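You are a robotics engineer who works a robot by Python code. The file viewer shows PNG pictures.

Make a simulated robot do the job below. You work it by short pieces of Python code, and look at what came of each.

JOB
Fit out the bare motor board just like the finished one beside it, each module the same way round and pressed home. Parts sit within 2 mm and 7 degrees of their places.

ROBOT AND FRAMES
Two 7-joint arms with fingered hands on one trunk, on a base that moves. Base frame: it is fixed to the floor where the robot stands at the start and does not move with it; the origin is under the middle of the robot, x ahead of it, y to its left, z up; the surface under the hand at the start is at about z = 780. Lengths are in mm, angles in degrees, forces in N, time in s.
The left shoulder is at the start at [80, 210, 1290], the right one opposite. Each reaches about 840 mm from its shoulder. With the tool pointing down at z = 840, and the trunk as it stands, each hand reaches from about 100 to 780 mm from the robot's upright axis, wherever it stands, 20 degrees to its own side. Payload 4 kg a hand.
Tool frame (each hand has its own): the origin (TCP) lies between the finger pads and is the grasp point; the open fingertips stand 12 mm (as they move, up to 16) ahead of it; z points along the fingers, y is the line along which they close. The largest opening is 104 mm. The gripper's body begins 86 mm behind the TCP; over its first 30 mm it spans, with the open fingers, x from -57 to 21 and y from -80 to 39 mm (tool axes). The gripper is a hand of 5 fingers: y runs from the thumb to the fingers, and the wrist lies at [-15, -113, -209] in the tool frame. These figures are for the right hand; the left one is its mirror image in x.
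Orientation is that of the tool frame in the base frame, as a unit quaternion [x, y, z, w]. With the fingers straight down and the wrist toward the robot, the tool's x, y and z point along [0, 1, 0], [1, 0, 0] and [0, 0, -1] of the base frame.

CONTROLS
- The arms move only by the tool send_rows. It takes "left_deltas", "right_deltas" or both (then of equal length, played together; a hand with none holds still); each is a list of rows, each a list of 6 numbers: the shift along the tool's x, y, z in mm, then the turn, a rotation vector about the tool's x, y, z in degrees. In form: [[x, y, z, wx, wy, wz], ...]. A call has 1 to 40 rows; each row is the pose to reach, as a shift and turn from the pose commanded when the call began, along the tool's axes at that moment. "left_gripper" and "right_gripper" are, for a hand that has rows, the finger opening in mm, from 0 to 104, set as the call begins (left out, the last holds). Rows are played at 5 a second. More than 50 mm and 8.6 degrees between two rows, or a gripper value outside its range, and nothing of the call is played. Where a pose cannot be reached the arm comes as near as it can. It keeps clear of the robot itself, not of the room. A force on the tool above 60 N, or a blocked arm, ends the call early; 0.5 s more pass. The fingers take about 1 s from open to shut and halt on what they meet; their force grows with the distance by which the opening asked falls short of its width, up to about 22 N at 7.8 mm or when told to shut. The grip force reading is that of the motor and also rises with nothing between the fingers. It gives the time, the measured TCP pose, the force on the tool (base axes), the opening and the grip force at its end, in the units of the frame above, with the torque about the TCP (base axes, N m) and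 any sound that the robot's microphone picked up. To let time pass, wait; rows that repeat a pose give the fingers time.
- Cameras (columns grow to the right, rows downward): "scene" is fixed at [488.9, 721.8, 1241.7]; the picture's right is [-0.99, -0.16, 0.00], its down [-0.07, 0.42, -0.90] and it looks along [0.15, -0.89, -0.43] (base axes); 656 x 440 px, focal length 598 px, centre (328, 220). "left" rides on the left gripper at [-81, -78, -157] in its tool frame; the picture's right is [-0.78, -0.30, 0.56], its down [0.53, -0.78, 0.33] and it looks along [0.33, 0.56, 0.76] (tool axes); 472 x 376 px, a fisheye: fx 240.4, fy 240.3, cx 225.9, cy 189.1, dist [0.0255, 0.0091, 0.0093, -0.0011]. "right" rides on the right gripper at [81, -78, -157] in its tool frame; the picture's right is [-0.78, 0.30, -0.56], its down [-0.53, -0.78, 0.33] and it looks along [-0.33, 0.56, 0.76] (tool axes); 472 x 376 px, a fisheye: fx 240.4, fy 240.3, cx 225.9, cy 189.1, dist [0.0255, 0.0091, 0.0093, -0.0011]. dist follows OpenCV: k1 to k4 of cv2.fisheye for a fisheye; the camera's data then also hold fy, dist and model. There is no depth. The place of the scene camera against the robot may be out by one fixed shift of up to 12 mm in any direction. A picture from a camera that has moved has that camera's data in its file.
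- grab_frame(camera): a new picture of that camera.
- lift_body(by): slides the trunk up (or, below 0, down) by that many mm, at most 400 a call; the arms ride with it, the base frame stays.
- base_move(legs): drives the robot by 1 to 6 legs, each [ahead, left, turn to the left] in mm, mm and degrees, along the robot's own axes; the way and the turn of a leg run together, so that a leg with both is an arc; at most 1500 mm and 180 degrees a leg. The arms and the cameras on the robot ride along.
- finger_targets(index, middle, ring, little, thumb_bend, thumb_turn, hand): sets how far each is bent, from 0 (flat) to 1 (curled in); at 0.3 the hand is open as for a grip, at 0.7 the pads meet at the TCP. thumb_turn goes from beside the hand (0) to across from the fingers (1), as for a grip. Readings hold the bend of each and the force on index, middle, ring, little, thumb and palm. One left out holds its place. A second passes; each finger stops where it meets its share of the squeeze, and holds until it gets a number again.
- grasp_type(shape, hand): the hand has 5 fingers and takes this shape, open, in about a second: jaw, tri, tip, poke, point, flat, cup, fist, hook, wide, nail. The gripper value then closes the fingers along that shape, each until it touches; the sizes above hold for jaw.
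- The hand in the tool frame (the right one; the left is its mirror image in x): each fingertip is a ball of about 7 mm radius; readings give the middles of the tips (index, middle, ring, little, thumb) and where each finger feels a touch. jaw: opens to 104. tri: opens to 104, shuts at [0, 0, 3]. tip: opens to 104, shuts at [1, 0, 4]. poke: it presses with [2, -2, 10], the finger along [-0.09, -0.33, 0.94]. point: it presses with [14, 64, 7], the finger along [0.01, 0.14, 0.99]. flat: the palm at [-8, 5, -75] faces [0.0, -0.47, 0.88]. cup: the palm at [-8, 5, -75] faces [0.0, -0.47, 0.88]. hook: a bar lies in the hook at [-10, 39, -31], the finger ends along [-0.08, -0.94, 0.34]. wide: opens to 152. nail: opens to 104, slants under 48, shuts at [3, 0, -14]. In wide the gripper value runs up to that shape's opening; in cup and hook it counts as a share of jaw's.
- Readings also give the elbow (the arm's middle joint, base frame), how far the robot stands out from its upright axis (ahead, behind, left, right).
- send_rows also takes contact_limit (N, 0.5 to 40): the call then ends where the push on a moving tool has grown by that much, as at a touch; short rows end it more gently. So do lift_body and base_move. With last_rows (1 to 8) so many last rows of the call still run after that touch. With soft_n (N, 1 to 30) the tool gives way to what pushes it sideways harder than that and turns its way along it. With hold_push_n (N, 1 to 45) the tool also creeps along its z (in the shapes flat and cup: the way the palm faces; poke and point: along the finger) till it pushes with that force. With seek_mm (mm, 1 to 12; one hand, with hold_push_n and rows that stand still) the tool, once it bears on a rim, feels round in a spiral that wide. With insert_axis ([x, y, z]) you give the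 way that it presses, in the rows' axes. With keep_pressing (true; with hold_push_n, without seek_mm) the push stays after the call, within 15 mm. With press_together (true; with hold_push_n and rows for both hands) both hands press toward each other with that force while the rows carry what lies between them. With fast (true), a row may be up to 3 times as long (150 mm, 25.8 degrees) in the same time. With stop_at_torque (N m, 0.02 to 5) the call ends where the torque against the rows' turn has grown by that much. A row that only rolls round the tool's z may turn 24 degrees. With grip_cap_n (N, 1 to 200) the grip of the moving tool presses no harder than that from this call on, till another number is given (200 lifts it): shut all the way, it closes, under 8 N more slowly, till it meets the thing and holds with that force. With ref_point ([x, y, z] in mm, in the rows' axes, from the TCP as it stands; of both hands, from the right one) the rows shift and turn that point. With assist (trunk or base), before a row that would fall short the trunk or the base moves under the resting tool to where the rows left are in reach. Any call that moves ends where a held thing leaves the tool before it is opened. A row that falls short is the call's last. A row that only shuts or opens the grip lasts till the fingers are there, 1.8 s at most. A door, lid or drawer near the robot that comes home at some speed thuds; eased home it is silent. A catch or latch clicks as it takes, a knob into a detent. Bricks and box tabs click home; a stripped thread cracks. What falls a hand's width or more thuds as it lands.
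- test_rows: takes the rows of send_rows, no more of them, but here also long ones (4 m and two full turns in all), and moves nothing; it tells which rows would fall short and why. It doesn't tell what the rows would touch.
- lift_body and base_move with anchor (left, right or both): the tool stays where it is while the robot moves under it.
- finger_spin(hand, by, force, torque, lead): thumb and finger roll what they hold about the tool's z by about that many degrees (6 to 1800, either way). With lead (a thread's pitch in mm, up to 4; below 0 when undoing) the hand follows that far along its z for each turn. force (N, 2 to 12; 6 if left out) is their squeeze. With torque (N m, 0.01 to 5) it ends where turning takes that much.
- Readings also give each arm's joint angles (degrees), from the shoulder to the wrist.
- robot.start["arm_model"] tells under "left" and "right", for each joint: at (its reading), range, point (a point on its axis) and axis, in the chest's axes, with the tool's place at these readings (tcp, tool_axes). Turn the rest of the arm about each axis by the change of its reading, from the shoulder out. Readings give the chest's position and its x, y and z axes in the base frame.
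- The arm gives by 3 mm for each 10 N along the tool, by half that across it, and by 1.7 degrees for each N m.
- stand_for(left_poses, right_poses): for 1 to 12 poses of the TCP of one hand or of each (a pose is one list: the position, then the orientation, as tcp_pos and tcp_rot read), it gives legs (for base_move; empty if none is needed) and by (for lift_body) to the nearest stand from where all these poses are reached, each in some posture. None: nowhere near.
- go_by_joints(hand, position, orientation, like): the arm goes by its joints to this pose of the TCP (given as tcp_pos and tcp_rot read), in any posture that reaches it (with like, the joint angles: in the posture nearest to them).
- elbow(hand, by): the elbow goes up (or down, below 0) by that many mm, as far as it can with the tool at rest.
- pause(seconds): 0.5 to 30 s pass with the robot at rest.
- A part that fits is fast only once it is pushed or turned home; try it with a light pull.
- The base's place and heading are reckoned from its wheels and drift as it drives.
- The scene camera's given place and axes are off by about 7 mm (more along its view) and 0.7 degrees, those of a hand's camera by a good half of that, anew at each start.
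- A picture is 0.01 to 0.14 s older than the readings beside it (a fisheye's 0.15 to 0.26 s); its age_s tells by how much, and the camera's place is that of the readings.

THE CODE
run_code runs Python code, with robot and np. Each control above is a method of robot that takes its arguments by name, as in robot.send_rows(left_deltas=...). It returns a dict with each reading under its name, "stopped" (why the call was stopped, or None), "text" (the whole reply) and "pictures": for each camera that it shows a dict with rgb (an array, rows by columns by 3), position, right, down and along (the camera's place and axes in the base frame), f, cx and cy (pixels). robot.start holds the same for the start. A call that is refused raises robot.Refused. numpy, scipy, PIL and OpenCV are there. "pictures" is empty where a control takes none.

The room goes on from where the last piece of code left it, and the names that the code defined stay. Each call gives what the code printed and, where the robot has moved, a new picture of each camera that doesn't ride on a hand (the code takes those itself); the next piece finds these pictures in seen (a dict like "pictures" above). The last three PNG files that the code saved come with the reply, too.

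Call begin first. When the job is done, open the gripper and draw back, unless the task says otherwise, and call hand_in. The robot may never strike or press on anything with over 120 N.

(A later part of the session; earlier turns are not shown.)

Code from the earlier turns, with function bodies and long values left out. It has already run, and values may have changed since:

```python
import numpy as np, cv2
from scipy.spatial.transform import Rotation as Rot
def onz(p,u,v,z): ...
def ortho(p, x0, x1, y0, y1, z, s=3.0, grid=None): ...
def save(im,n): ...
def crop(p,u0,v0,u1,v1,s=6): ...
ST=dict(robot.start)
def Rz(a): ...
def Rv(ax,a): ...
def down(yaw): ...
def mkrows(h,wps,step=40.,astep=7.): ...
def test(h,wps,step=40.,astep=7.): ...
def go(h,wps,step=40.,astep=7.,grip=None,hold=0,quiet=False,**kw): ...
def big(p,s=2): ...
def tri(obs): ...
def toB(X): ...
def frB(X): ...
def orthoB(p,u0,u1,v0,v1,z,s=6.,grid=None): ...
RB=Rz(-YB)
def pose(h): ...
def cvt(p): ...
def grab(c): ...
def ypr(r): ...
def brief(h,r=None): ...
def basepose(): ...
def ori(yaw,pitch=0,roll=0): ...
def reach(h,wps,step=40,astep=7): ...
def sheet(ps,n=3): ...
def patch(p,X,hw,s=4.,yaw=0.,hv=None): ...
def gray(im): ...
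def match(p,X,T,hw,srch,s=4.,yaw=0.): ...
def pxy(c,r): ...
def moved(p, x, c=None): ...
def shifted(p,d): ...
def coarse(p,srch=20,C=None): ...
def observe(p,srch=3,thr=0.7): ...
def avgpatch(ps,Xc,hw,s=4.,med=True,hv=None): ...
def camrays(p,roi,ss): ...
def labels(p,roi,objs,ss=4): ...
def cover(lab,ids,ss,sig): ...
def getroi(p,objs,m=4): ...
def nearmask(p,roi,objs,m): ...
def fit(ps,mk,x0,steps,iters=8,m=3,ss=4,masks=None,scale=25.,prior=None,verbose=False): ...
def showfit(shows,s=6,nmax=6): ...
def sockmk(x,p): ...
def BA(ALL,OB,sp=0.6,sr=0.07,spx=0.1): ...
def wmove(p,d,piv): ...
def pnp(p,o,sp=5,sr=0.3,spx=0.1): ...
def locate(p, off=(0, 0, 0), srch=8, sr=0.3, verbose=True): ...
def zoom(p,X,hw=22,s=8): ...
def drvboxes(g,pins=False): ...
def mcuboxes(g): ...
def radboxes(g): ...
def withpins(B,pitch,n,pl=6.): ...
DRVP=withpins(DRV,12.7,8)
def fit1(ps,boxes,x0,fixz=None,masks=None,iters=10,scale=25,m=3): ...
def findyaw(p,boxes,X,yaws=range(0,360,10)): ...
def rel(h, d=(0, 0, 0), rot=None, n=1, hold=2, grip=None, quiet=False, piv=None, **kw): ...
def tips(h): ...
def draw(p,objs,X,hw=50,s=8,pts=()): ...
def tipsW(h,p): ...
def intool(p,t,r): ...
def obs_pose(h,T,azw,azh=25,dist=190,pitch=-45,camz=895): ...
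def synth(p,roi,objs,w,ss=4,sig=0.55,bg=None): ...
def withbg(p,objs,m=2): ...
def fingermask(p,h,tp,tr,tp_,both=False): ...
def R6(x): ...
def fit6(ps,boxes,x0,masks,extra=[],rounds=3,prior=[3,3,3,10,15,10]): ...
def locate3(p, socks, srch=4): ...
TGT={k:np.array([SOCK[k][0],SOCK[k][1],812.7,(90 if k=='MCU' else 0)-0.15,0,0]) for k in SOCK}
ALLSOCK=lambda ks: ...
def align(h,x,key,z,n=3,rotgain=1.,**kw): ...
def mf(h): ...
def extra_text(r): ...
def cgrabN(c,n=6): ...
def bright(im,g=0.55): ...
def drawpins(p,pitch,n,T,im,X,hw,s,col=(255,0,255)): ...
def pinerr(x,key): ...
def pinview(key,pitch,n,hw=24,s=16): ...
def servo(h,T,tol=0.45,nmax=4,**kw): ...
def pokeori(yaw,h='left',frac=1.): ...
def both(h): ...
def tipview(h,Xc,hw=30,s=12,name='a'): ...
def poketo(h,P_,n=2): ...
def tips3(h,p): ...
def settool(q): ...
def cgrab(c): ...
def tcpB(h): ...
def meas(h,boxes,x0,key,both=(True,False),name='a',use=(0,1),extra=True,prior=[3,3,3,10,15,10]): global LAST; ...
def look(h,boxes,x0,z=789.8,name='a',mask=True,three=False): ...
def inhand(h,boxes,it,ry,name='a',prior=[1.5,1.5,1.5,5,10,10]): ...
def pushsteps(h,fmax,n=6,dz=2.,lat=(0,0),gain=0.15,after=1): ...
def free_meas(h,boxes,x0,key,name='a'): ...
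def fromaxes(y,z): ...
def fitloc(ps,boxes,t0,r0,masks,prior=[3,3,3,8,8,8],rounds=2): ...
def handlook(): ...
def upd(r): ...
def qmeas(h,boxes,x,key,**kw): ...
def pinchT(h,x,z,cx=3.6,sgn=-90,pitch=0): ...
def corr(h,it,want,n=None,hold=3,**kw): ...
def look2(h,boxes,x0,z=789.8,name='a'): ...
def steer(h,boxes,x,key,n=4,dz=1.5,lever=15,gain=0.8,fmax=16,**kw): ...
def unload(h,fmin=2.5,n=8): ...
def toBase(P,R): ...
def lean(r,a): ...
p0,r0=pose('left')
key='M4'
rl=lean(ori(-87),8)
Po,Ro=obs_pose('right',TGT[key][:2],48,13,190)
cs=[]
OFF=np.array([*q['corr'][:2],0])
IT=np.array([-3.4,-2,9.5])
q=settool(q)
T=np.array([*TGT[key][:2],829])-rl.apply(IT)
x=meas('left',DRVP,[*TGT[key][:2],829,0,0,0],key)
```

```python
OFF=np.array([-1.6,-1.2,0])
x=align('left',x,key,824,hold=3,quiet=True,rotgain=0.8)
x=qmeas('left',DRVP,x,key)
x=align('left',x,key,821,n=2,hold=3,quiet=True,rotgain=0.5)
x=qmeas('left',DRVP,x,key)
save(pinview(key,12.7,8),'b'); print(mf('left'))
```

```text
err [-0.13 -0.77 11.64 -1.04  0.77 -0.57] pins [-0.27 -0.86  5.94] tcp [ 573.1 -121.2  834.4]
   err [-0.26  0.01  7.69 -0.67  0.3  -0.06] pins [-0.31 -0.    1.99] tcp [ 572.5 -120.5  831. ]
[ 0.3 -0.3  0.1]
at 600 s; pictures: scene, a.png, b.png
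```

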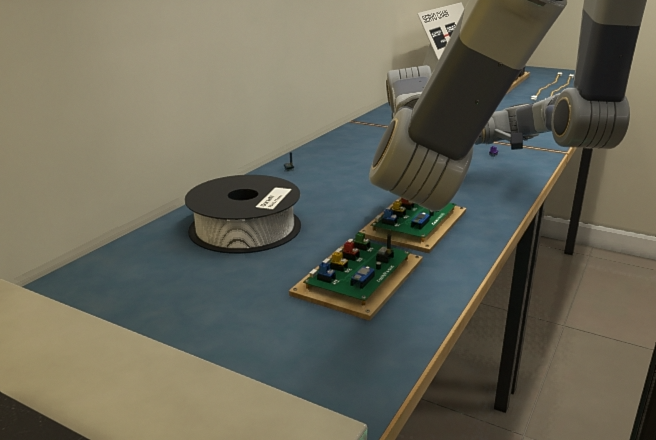

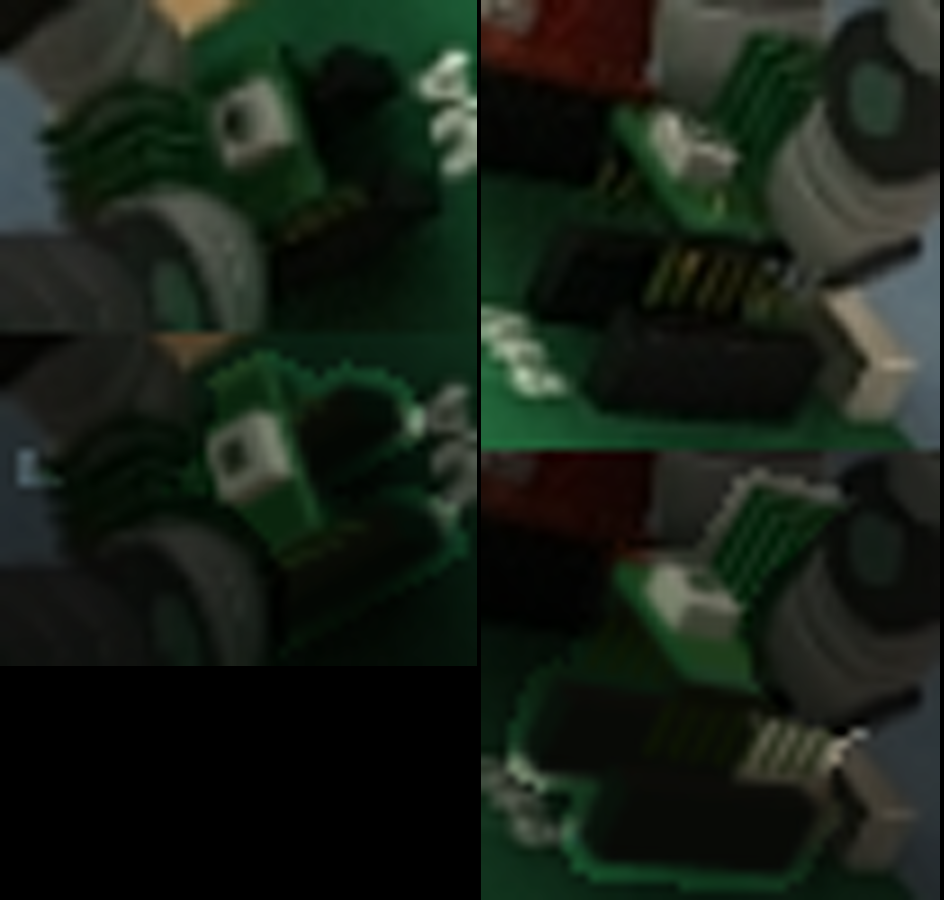

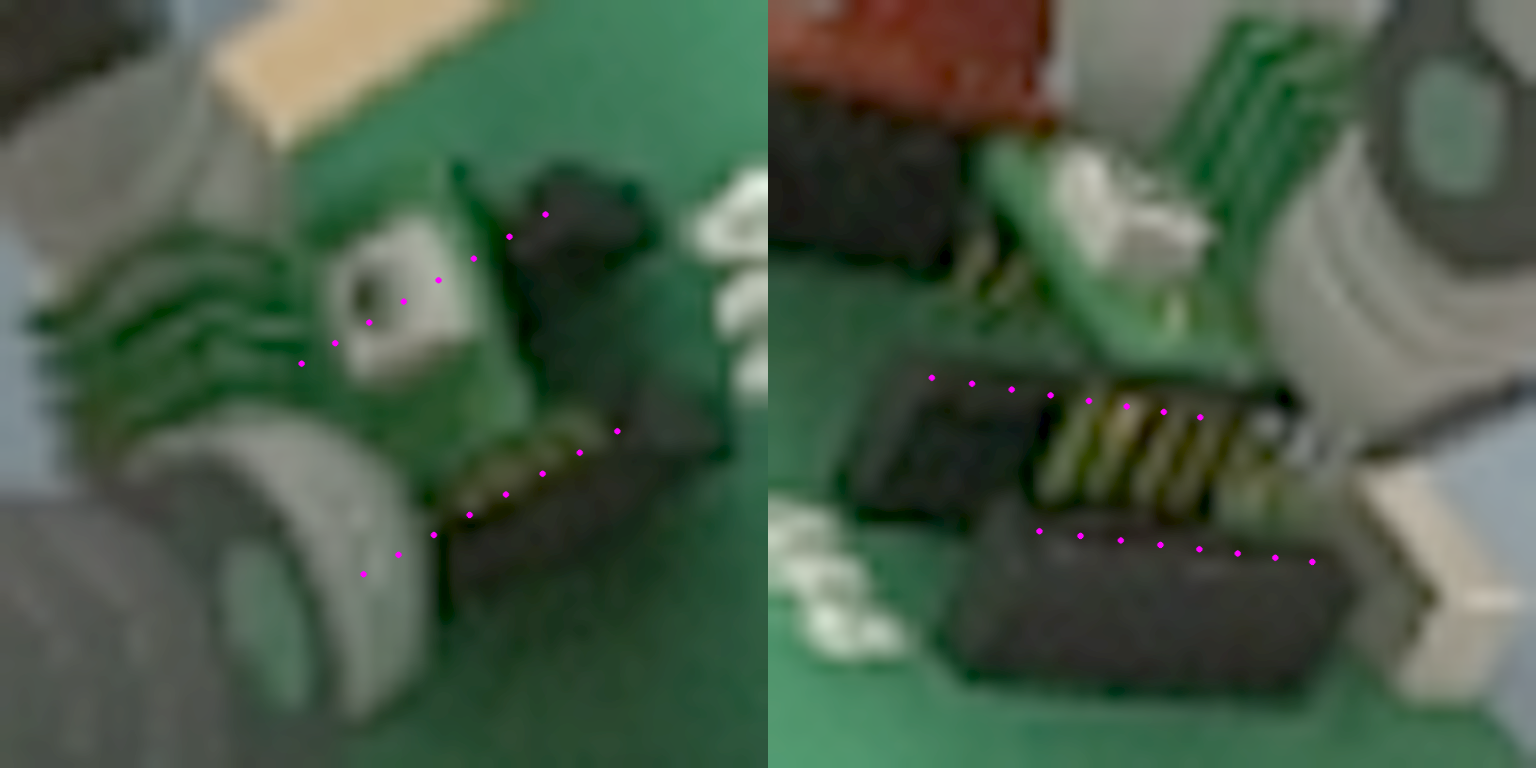

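```python
rel('left',[0.25,0,-2.6],n=2,hold=3,quiet=True); print(mf('left'),ST['left_finger forces'])
x[2]-=2.5; x=qmeas('left',DRVP,x,key)
x=steer('left',DRVP,x,key,n=4,gain=0.6)
save(pinview(key,12.7,8),'b')
```

```text
[ 0.2 -1.6  1.2] [8.2, 0.0, 0.0, 0.0, 5.4, 0.1]
   err [-0.35 -0.33  6.53  3.47  0.15 -0.19] pins [-0.38 -0.36  0.83] tcp [ 572.9 -120.4  829.2]
[-0.02 -0.03] [ 0.1 -1.5  1.9] [8.7, 0.0, 0.0, 0.0, 5.7, 0.0] []
   err [-0.28 -0.31  5.78  4.72  2.68  0.74] pins [-0.76 -0.22  0.09] tcp [ 573.1 -120.6  828.3]
[-0.43  0.08] [ 1.  -2.   4.4] [9.5, 0.0, 0.0, 0.1, 5.9, 0.0] []
   err [-0.32 -0.33  5.55  4.72  1.63 -0.15] pins [-0.6  -0.37 -0.15] tcp [ 572.6 -120.4  827.3]
[-0.25 -0.04] [ 0.9 -1.9  5.8] [9.6, 0.0, 0.1, 0.0, 6.4, 0.0] []
   err [ 0.   -0.09  4.94  5.21  3.86  2.34] pins [-0.71  0.26 -0.72] tcp [ 572.9 -120.5  826.5]
[-0.64  0.31] [ 1.4 -1.3  6.7] [9.3, 0.0, 0.0, 0.0, 6.7, 0.0] []
   err [ 0.1  -0.75  4.89  1.79  3.52  2.45] pins [-0.53 -0.33 -0.78] tcp [ 572.8 -120.8  826.2]
at 605 s; pictures: scene, a.png, b.png
```

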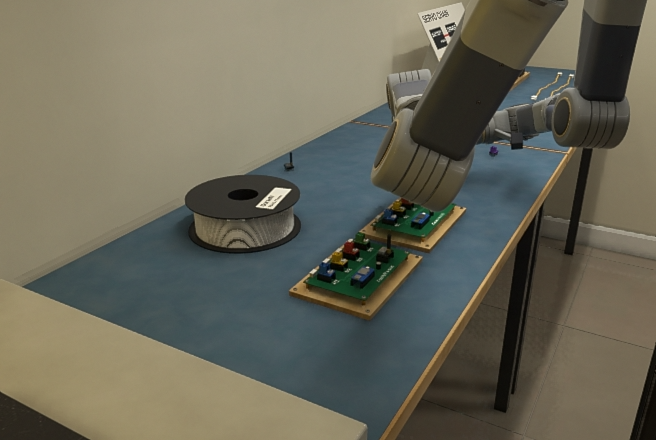

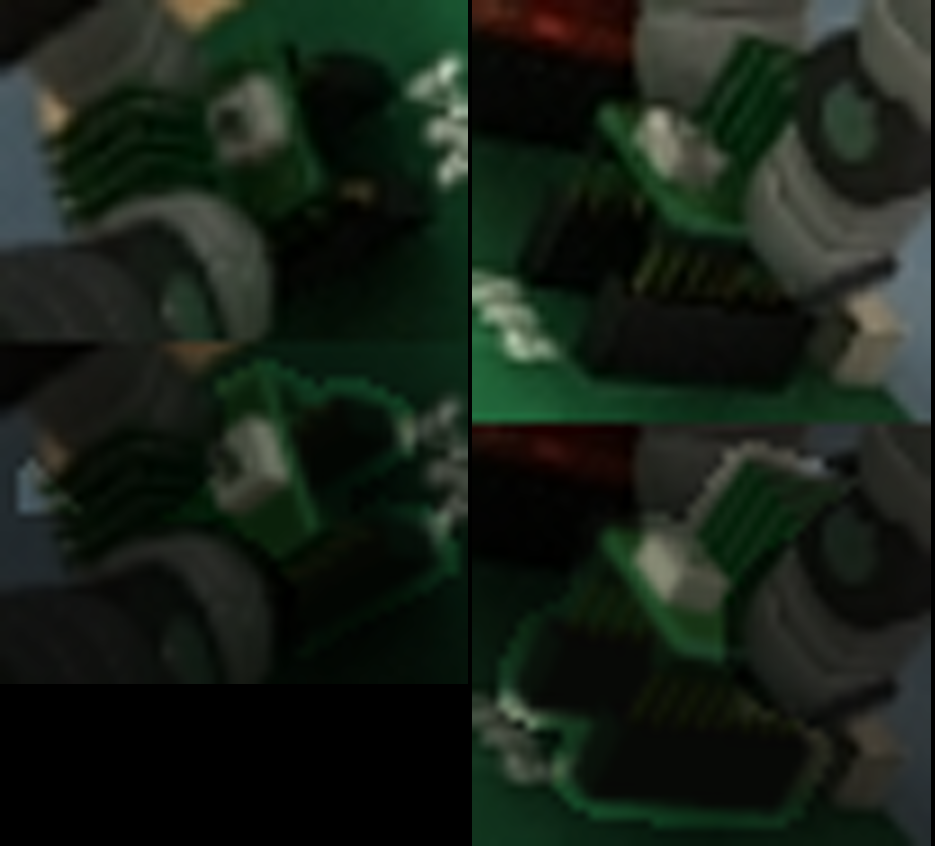

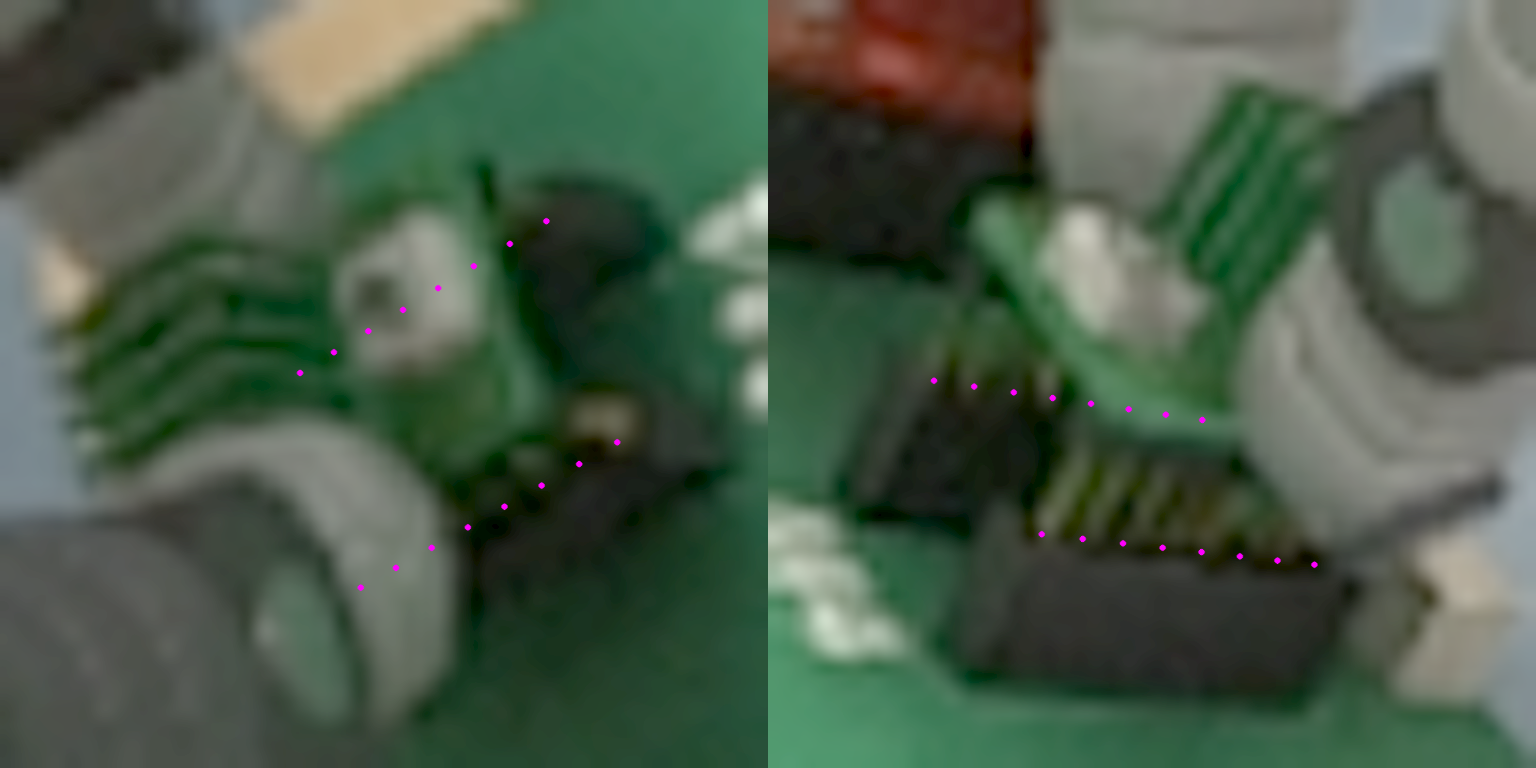

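```python
x[3:]=[0,3,0]
x=steer('left',DRVP,x,key,n=5,gain=0.5)
save(pinview(key,12.7,8),'b')
```

```text
[-0.39 -0.  ] [ 1.9 -1.   6.9] [8.6, 0.1, 0.0, 0.1, 6.9, 0.0] []
   err [ 0.36 -0.65  4.41  2.46  6.54  2.75] pins [-0.81 -0.21 -1.21] tcp [ 573.5 -121.1  825.4]
[-0.87  0.33] [ 3.4 -2.1  9.2] [9.9, 0.0, 0.0, 0.0, 6.9, 0.0] []
   err [ 0.54 -0.44  4.31  2.66  6.29  2.24] pins [-0.58 -0.09 -1.32] tcp [ 573.3 -120.6  824.8]
[-0.83  0.26] [ 4.9 -1.3 11.1] [10.2, 0.0, 0.0, 0.0, 7.4, 0.0] []
   err [ 0.98 -0.59  3.87  2.24  7.65  1.92] pins [-0.38 -0.3  -1.74] tcp [ 573.1 -120.5  824. ]
at 607 s; pictures: scene, a.png, b.png
```

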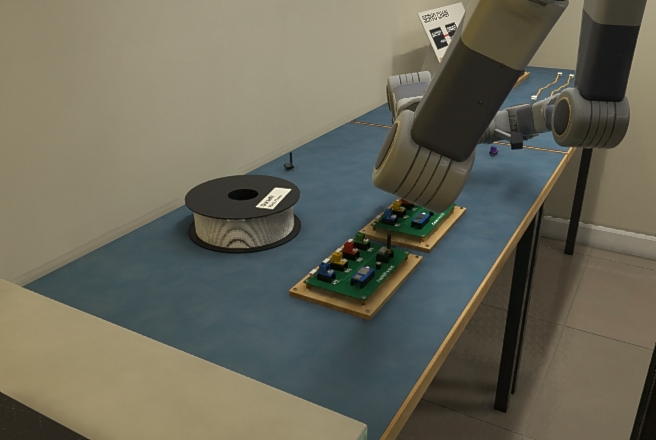

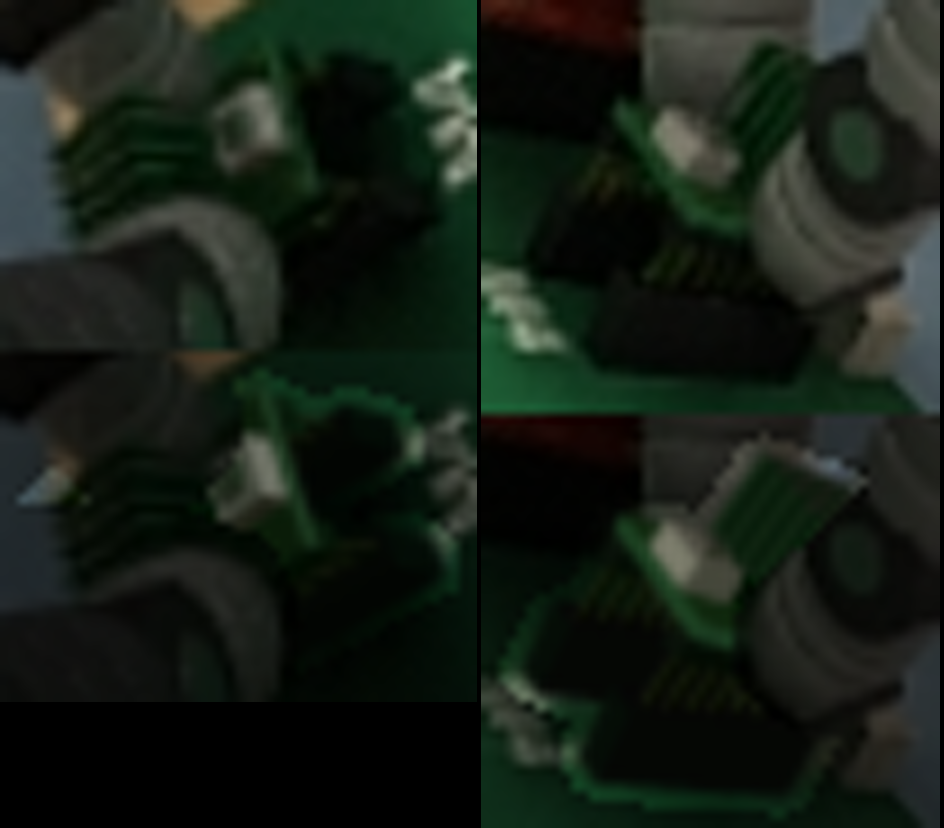

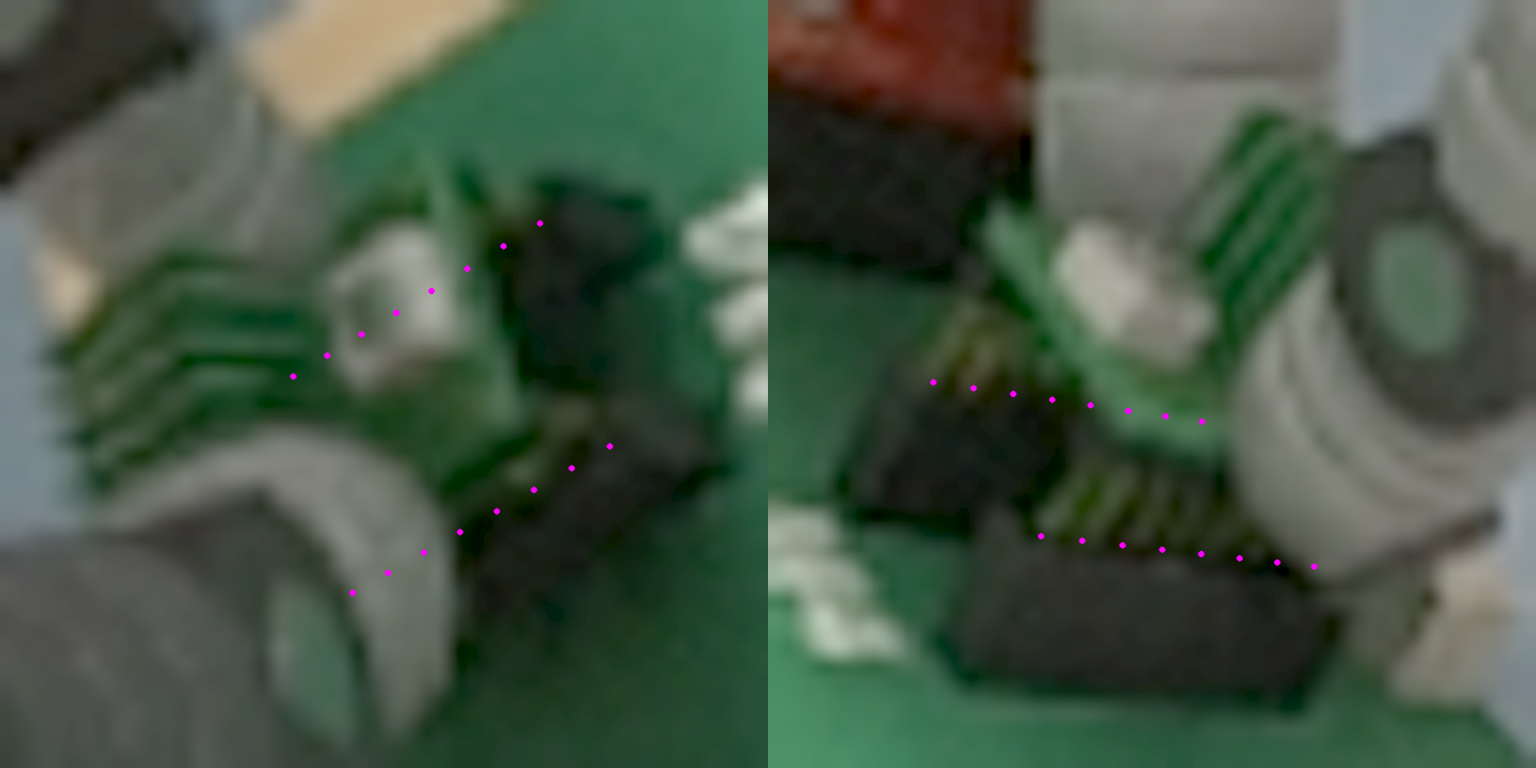

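```python
for i in range(5):
    F=mf('left')
    if F[2]<2.5: break
    r=rel('left',[0.5 if F[0]>2.5 else 0,-0.2,1.6],n=1,hold=3,quiet=True); print(mf('left'),ST['left_finger forces'])
    x=qmeas('left',DRVP,x,key)
print(ST.get('left_touch'),intool(dict(tp=LAST['tp'],tr=LAST['tr']),x[:3],R6(x))[0].round(2))
save(pinview(key,12.7,8),'b')
```

```text
[ 4.5 -2.5  8.4] [10.0, 0.1, 0.1, 0.0, 5.8, 0.0]
   err [ 0.98 -0.66  3.81  2.08  7.59  2.05] pins [-0.36 -0.35 -1.8 ] tcp [ 573.1 -120.3  824.2]
[ 3.8 -2.3  6.8] [9.1, 0.0, 0.0, 0.0, 5.7, 0.0]
   err [ 1.03 -0.6   3.73  2.61  7.82  2.39] pins [-0.36 -0.24 -1.86] tcp [ 573.2 -120.4  824.4]
[ 3.1 -3.6  4. ] [8.8, 0.1, 0.0, 0.0, 4.0, 0.1]
   err [ 0.97 -0.7   3.8   2.59  8.24  2.12] pins [-0.49 -0.39 -1.79] tcp [ 573.3 -120.   824.8]
[ 2.7 -2.6  1.7] [8.0, 0.0, 0.1, 0.0, 4.3, 0.0]
   err [ 0.92 -0.63  3.74  2.84  8.48  2.92] pins [-0.59 -0.18 -1.83] tcp [ 573.4 -120.1  825. ]
[[-1.6, 5.3, 4.6], None, None, None, [-0.8, -6.2, 4.0]] [-2.77 -0.81  8.23]
at 611 s; pictures: scene, a.png, b.png
```

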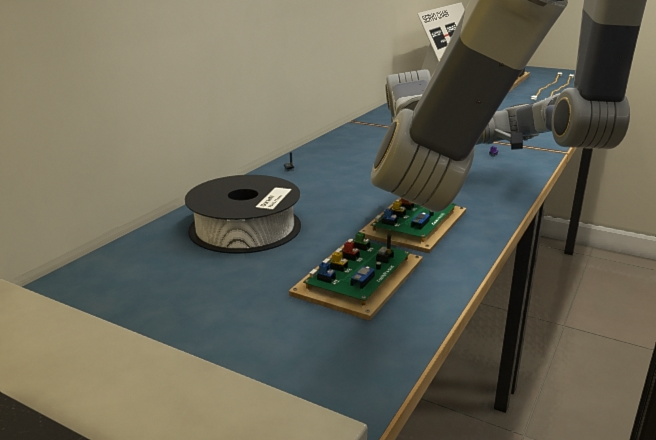

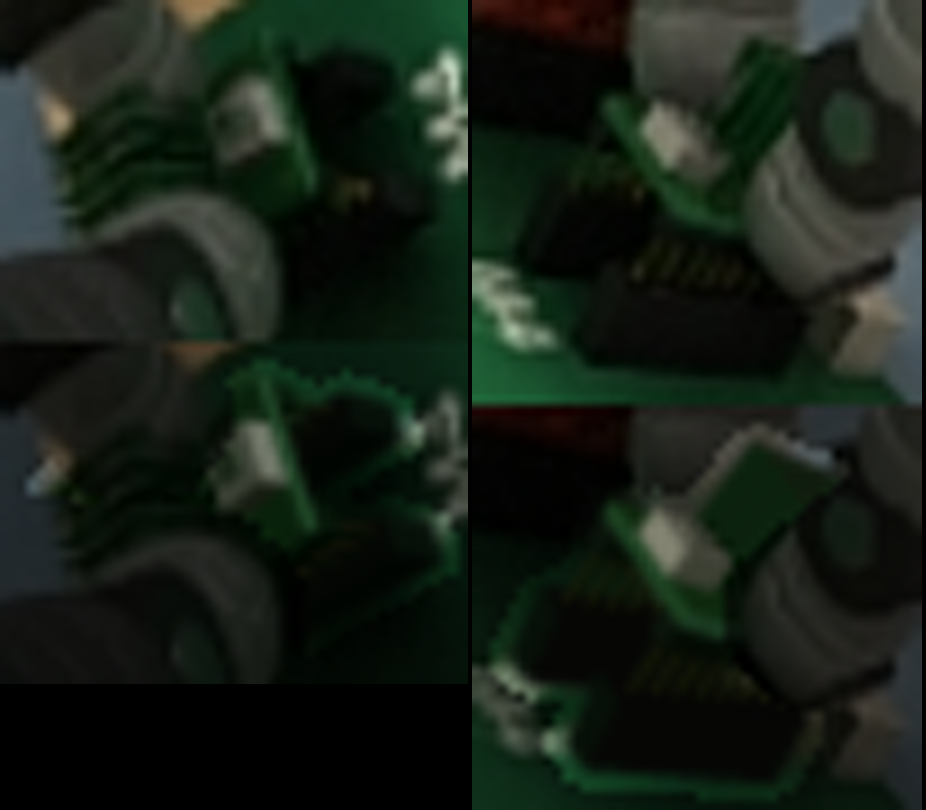

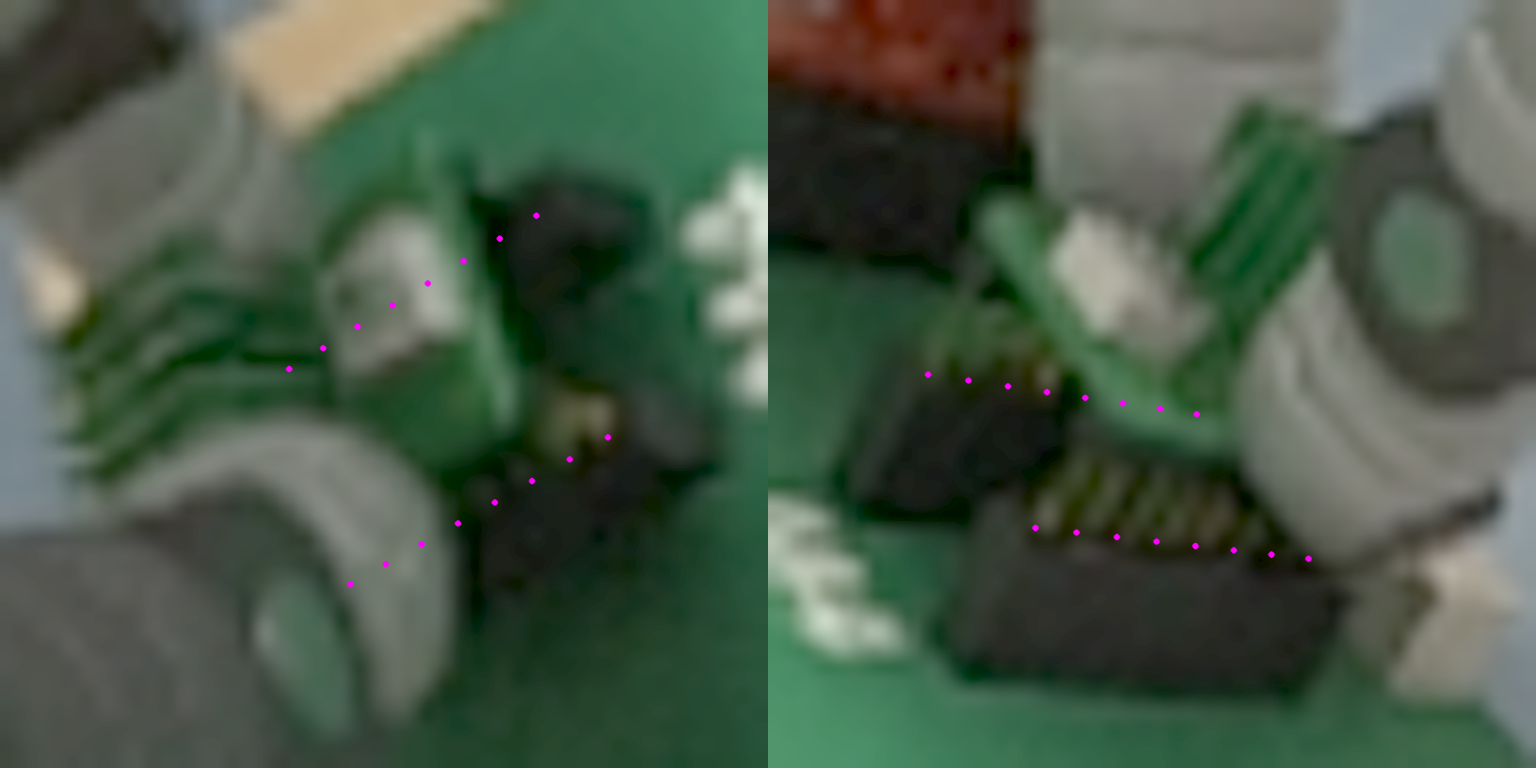

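```python
for i in range(2):
    piv=pose('left')[0]+(np.array([*TGT[key][:2],806.5])-LAST['tp'])
    F=mf('left')
    r=rel('left',[F[0]*0.3,F[1]*0.4,0],rot=Rot.from_rotvec([0,np.radians(-3.5),0]),piv=piv,n=2,hold=3,quiet=True); print(mf('left'),ST['left_finger forces'])
    x=qmeas('left',DRVP,x,key)
save(pinview(key,12.7,8),'b')
```

```text
[ 2.3 -1.5  1.8] [7.2, 0.0, 0.0, 0.1, 5.6, 0.0]
   err [ 0.85 -0.65  3.85  1.36  8.37  1.79] pins [-0.62 -0.37 -1.74] tcp [ 573.3 -120.8  825.3]
[ 2.4 -0.6  1.8] [6.6, 0.1, 0.1, 0.0, 6.0, 0.1]
   err [ 0.86 -0.55  3.96  1.98  6.77  2.  ] pins [-0.34 -0.24 -1.66] tcp [ 572.8 -121.2  825.2]
at 613 s; pictures: scene, a.png, b.png
```

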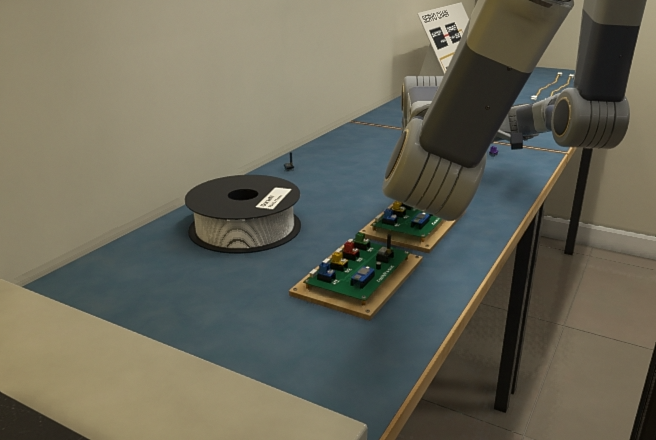

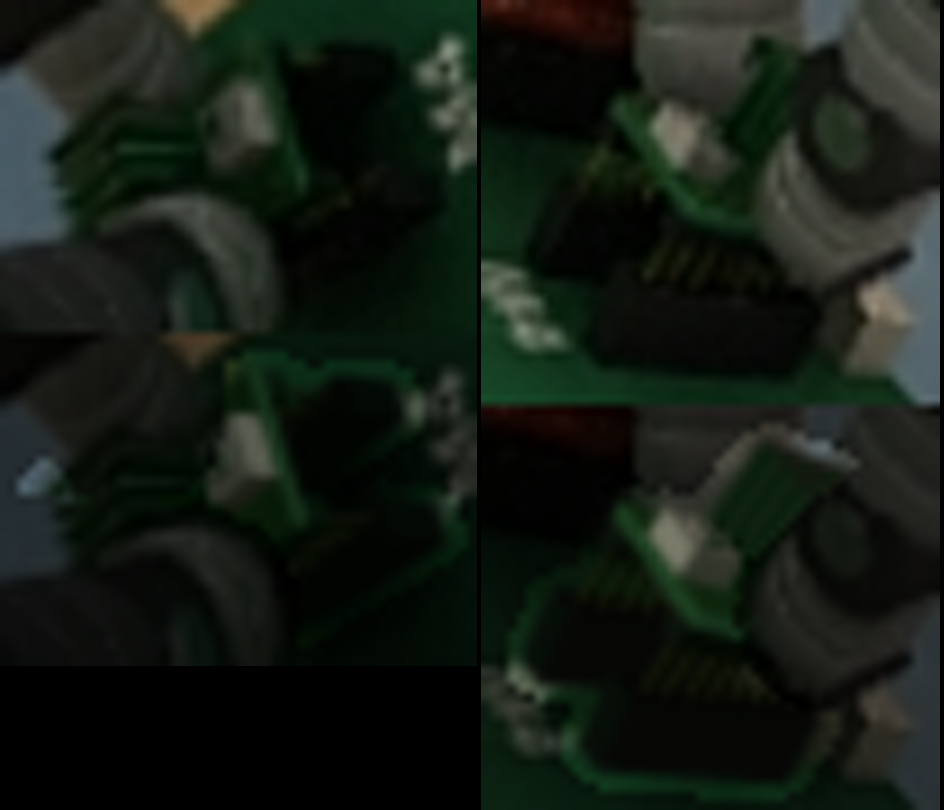

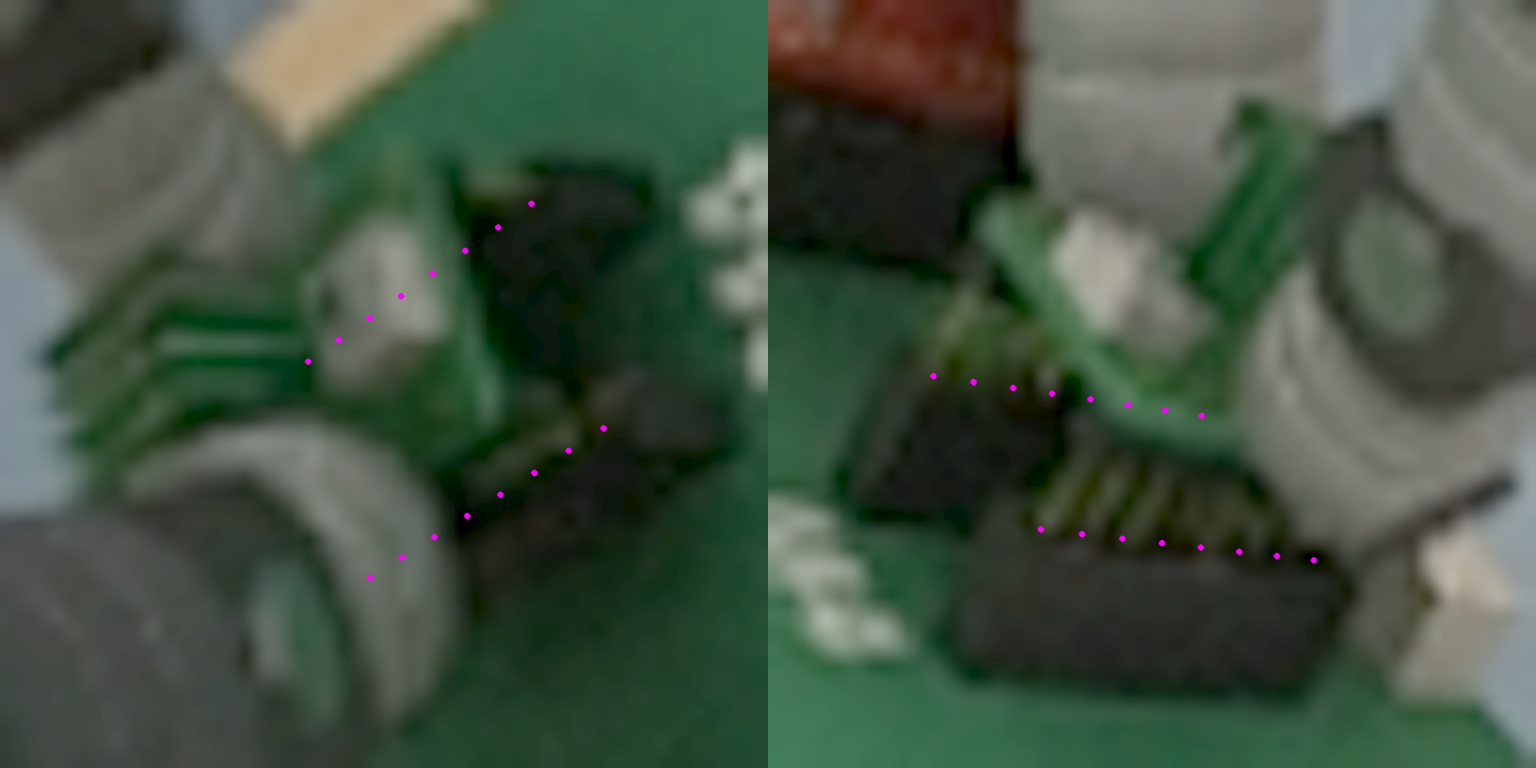

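```python
rel('left',[1.2,-0.3,0.5],n=1,hold=2); print(mf('left'))
rel('left',[0,0,0],n=1,hold=4,grip=22)
rel('left',[0,0,6],n=2,hold=1,quiet=True)
p0,r0=pose('left')
go('left',[(p0,ori(-88))],astep=4,hold=4)
x=meas('left',DRVP,x,key)
save(pinview(key,12.7,8),'b'); print(tips('left'))
```

```text
left pos [ 574.8 -121.3  823.8] ypr [-86.2  -2.4  16.6] F [ 1.4 -0.2 -0.2] w 4.8 gf 6.3 ff [6.1, 0.1, 0.0, 0.0, 6.4, 0.1] J [-10.  25. -59.  75.  22. -46. -26.] stopped: None
[ 1.3 -0.2  1.1]
left pos [ 574.  -121.9  824.4] ypr [-86.2  -2.4  16.6] F [-0.9  0.6 -0.1] w 21.4 gf 0.0 ff [0.1, 0.0, 0.0, 0.0, 0.0, 0.0] J [-10.  25. -59.  74.  22. -46. -26.] stopped: None
left pos [ 574.4 -121.4  830.5] ypr [-88.2   0.2   0.2] F [0.4 0.4 0.3] w 21.4 gf 0.2 ff [0.1, 0.1, 0.0, 0.0, 0.0, 0.1] J [-12.  35. -56.  65.  48. -54. -34.] stopped: None
locate n 11 corr [-0.3  -1.17  0.12 -0.06 -0.01 -0.08] err 0.12 0.23
 feats ['w2', 'M1', 'M2', 'M3', 'M4'] [-1.1   0.93 -0.39 -0.03 -0.01  0.01] [2.07 0.04 0.09 0.05 0.03]
module [ 571.96 -119.49  816.53    2.86    8.96    3.67] err [ 0.8  -0.41  3.83  3.01  8.96  3.67] pins [-0.79  0.16 -1.73] rms 7.1 tcp [ 572.61 -122.82  831.35] in tool [-0.6  -3.34 14.82]
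[[  0.6  18.5   4. ]
 [  0.1 -18.9   2.8]]
at 618 s; pictures: scene, a.png, b.png
```

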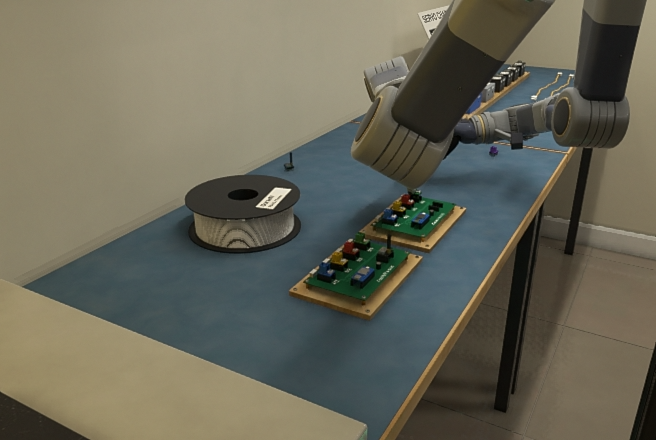

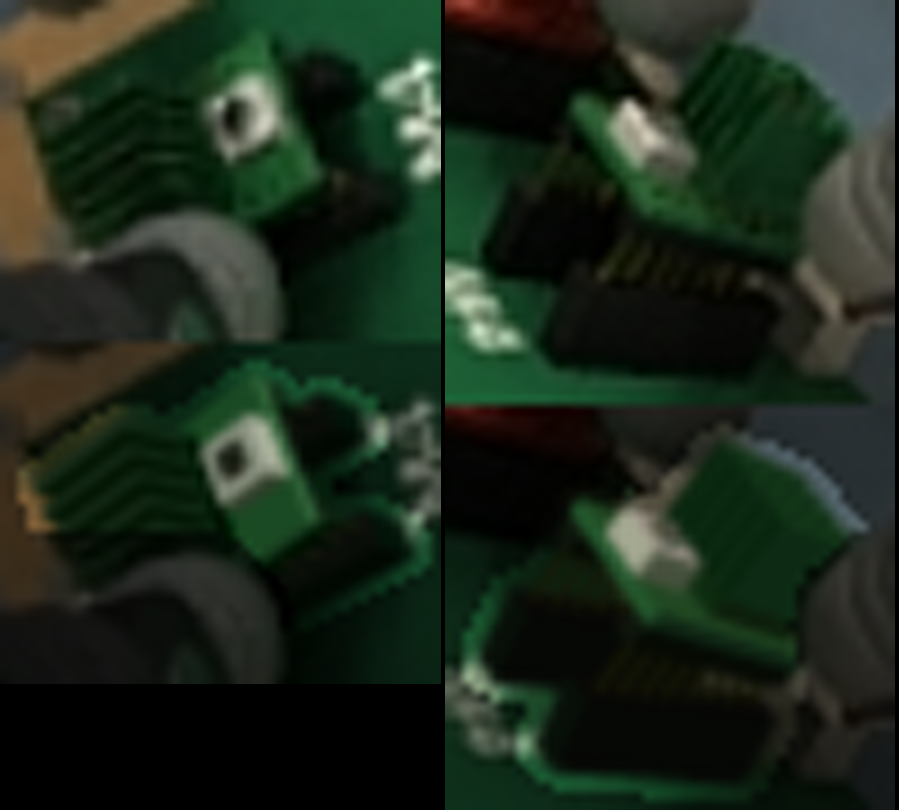

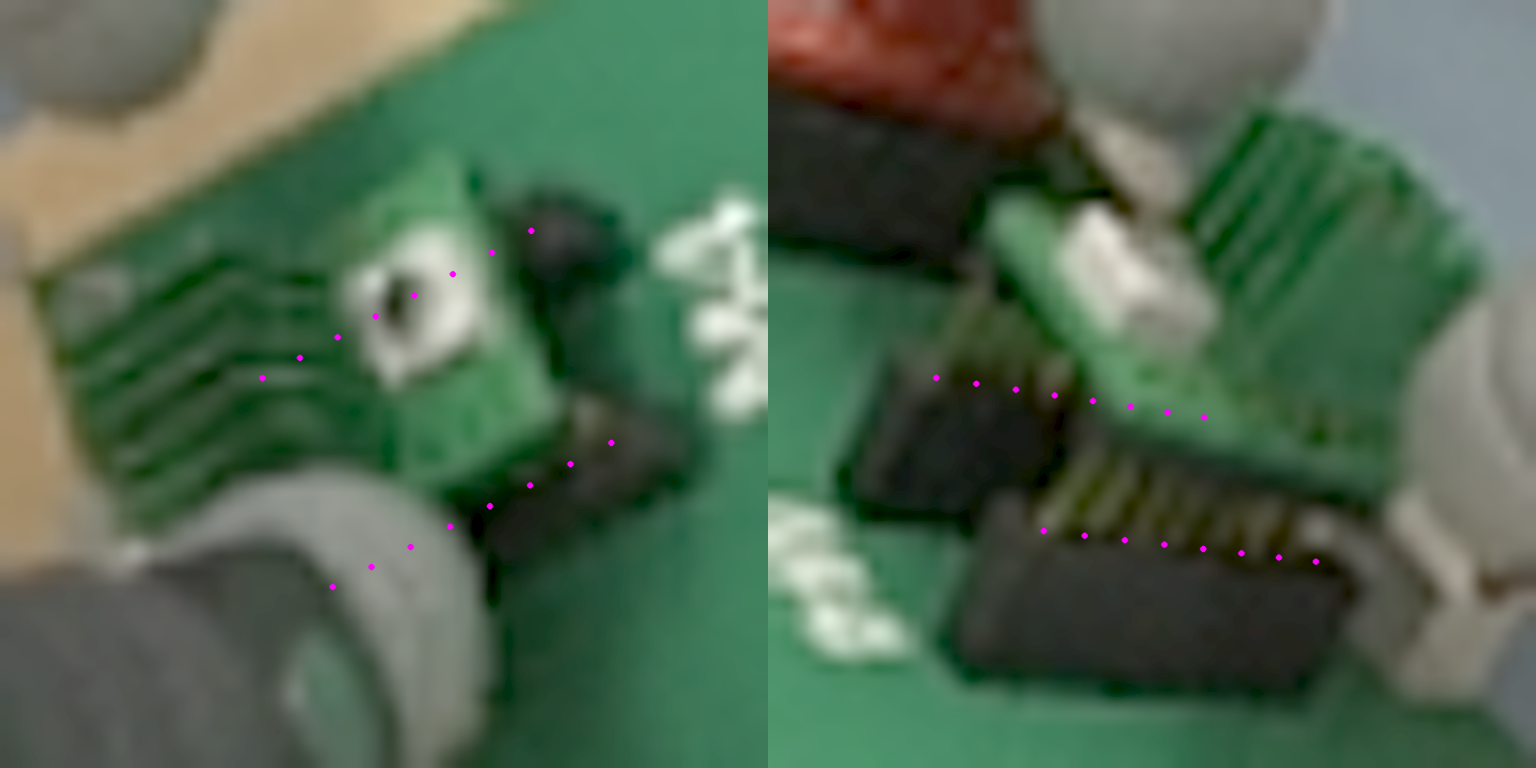

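```python
servo('left',[570.8,-120.3,826.3])
rel('left',[0,0,0],n=1,hold=8,grip=0,grip_cap_n=5); print(mf('left'),ST.get('left_touch'))
x=qmeas('left',DRVP,x,key)
for i in range(3):
    r=rel('left',[-0.3,0,-1.5],n=1,hold=3,quiet=True); F=mf('left'); print(F,ST['left_finger forces'],extra_text(r))
    x=qmeas('left',DRVP,x,key)
    if abs(F[:2]).max()>4: break
save(pinview(key,12.7,8),'b')
```

```text
servo [-1.82  2.51 -5.05]
  servo [-0.07  0.92 -1.06]
  servo [ 0.56 -0.4   1.24]
  servo [ 0.78 -1.3   1.5 ]
left pos [ 573.3 -121.3  826.3] ypr [-88.2   0.2   0.2] F [-0.3  0.4 -0.3] w 6.3 gf 5.4 ff [5.3, 0.0, 0.0, 0.2, 5.9, 0.0] J [-12.  35. -56.  65.  48. -54. -35.] stopped: None
[ 0.1  0.4 -0.1] [[-1.2, 5.5, 4.1], None, None, None, [0.3, -5.7, 2.9]]
   err [ 0.79 -0.78  2.94  0.65 14.6   1.33] pins [-1.76 -0.57 -2.43] tcp [ 571.9 -120.6  826.9]
[0.6 1.4 0.6] [5.3, 0.0, 0.0, 0.0, 6.6, 0.0] []
   err [ 0.53 -0.59  2.95  1.93 14.88  1.36] pins [-2.07 -0.43 -2.41] tcp [ 571.7 -120.7  826.9]
[ 0.9 -0.1  2.8] [6.1, 0.0, 0.0, 0.0, 6.2, 0.1] []
   err [ 0.81 -0.72  3.61  1.52 11.22  1.86] pins [-1.17 -0.43 -1.9 ] tcp [ 571.7 -120.3  826.5]
[0.1 0.2 5.1] [6.3, 0.1, 0.0, 0.1, 6.9, 0.1] []
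   err [ 0.8  -0.67  3.41  1.3  13.58  2.54] pins [-1.57 -0.27 -2.  ] tcp [ 571.8 -120.1  826.1]
at 626 s; pictures: scene, a.png, b.png
```

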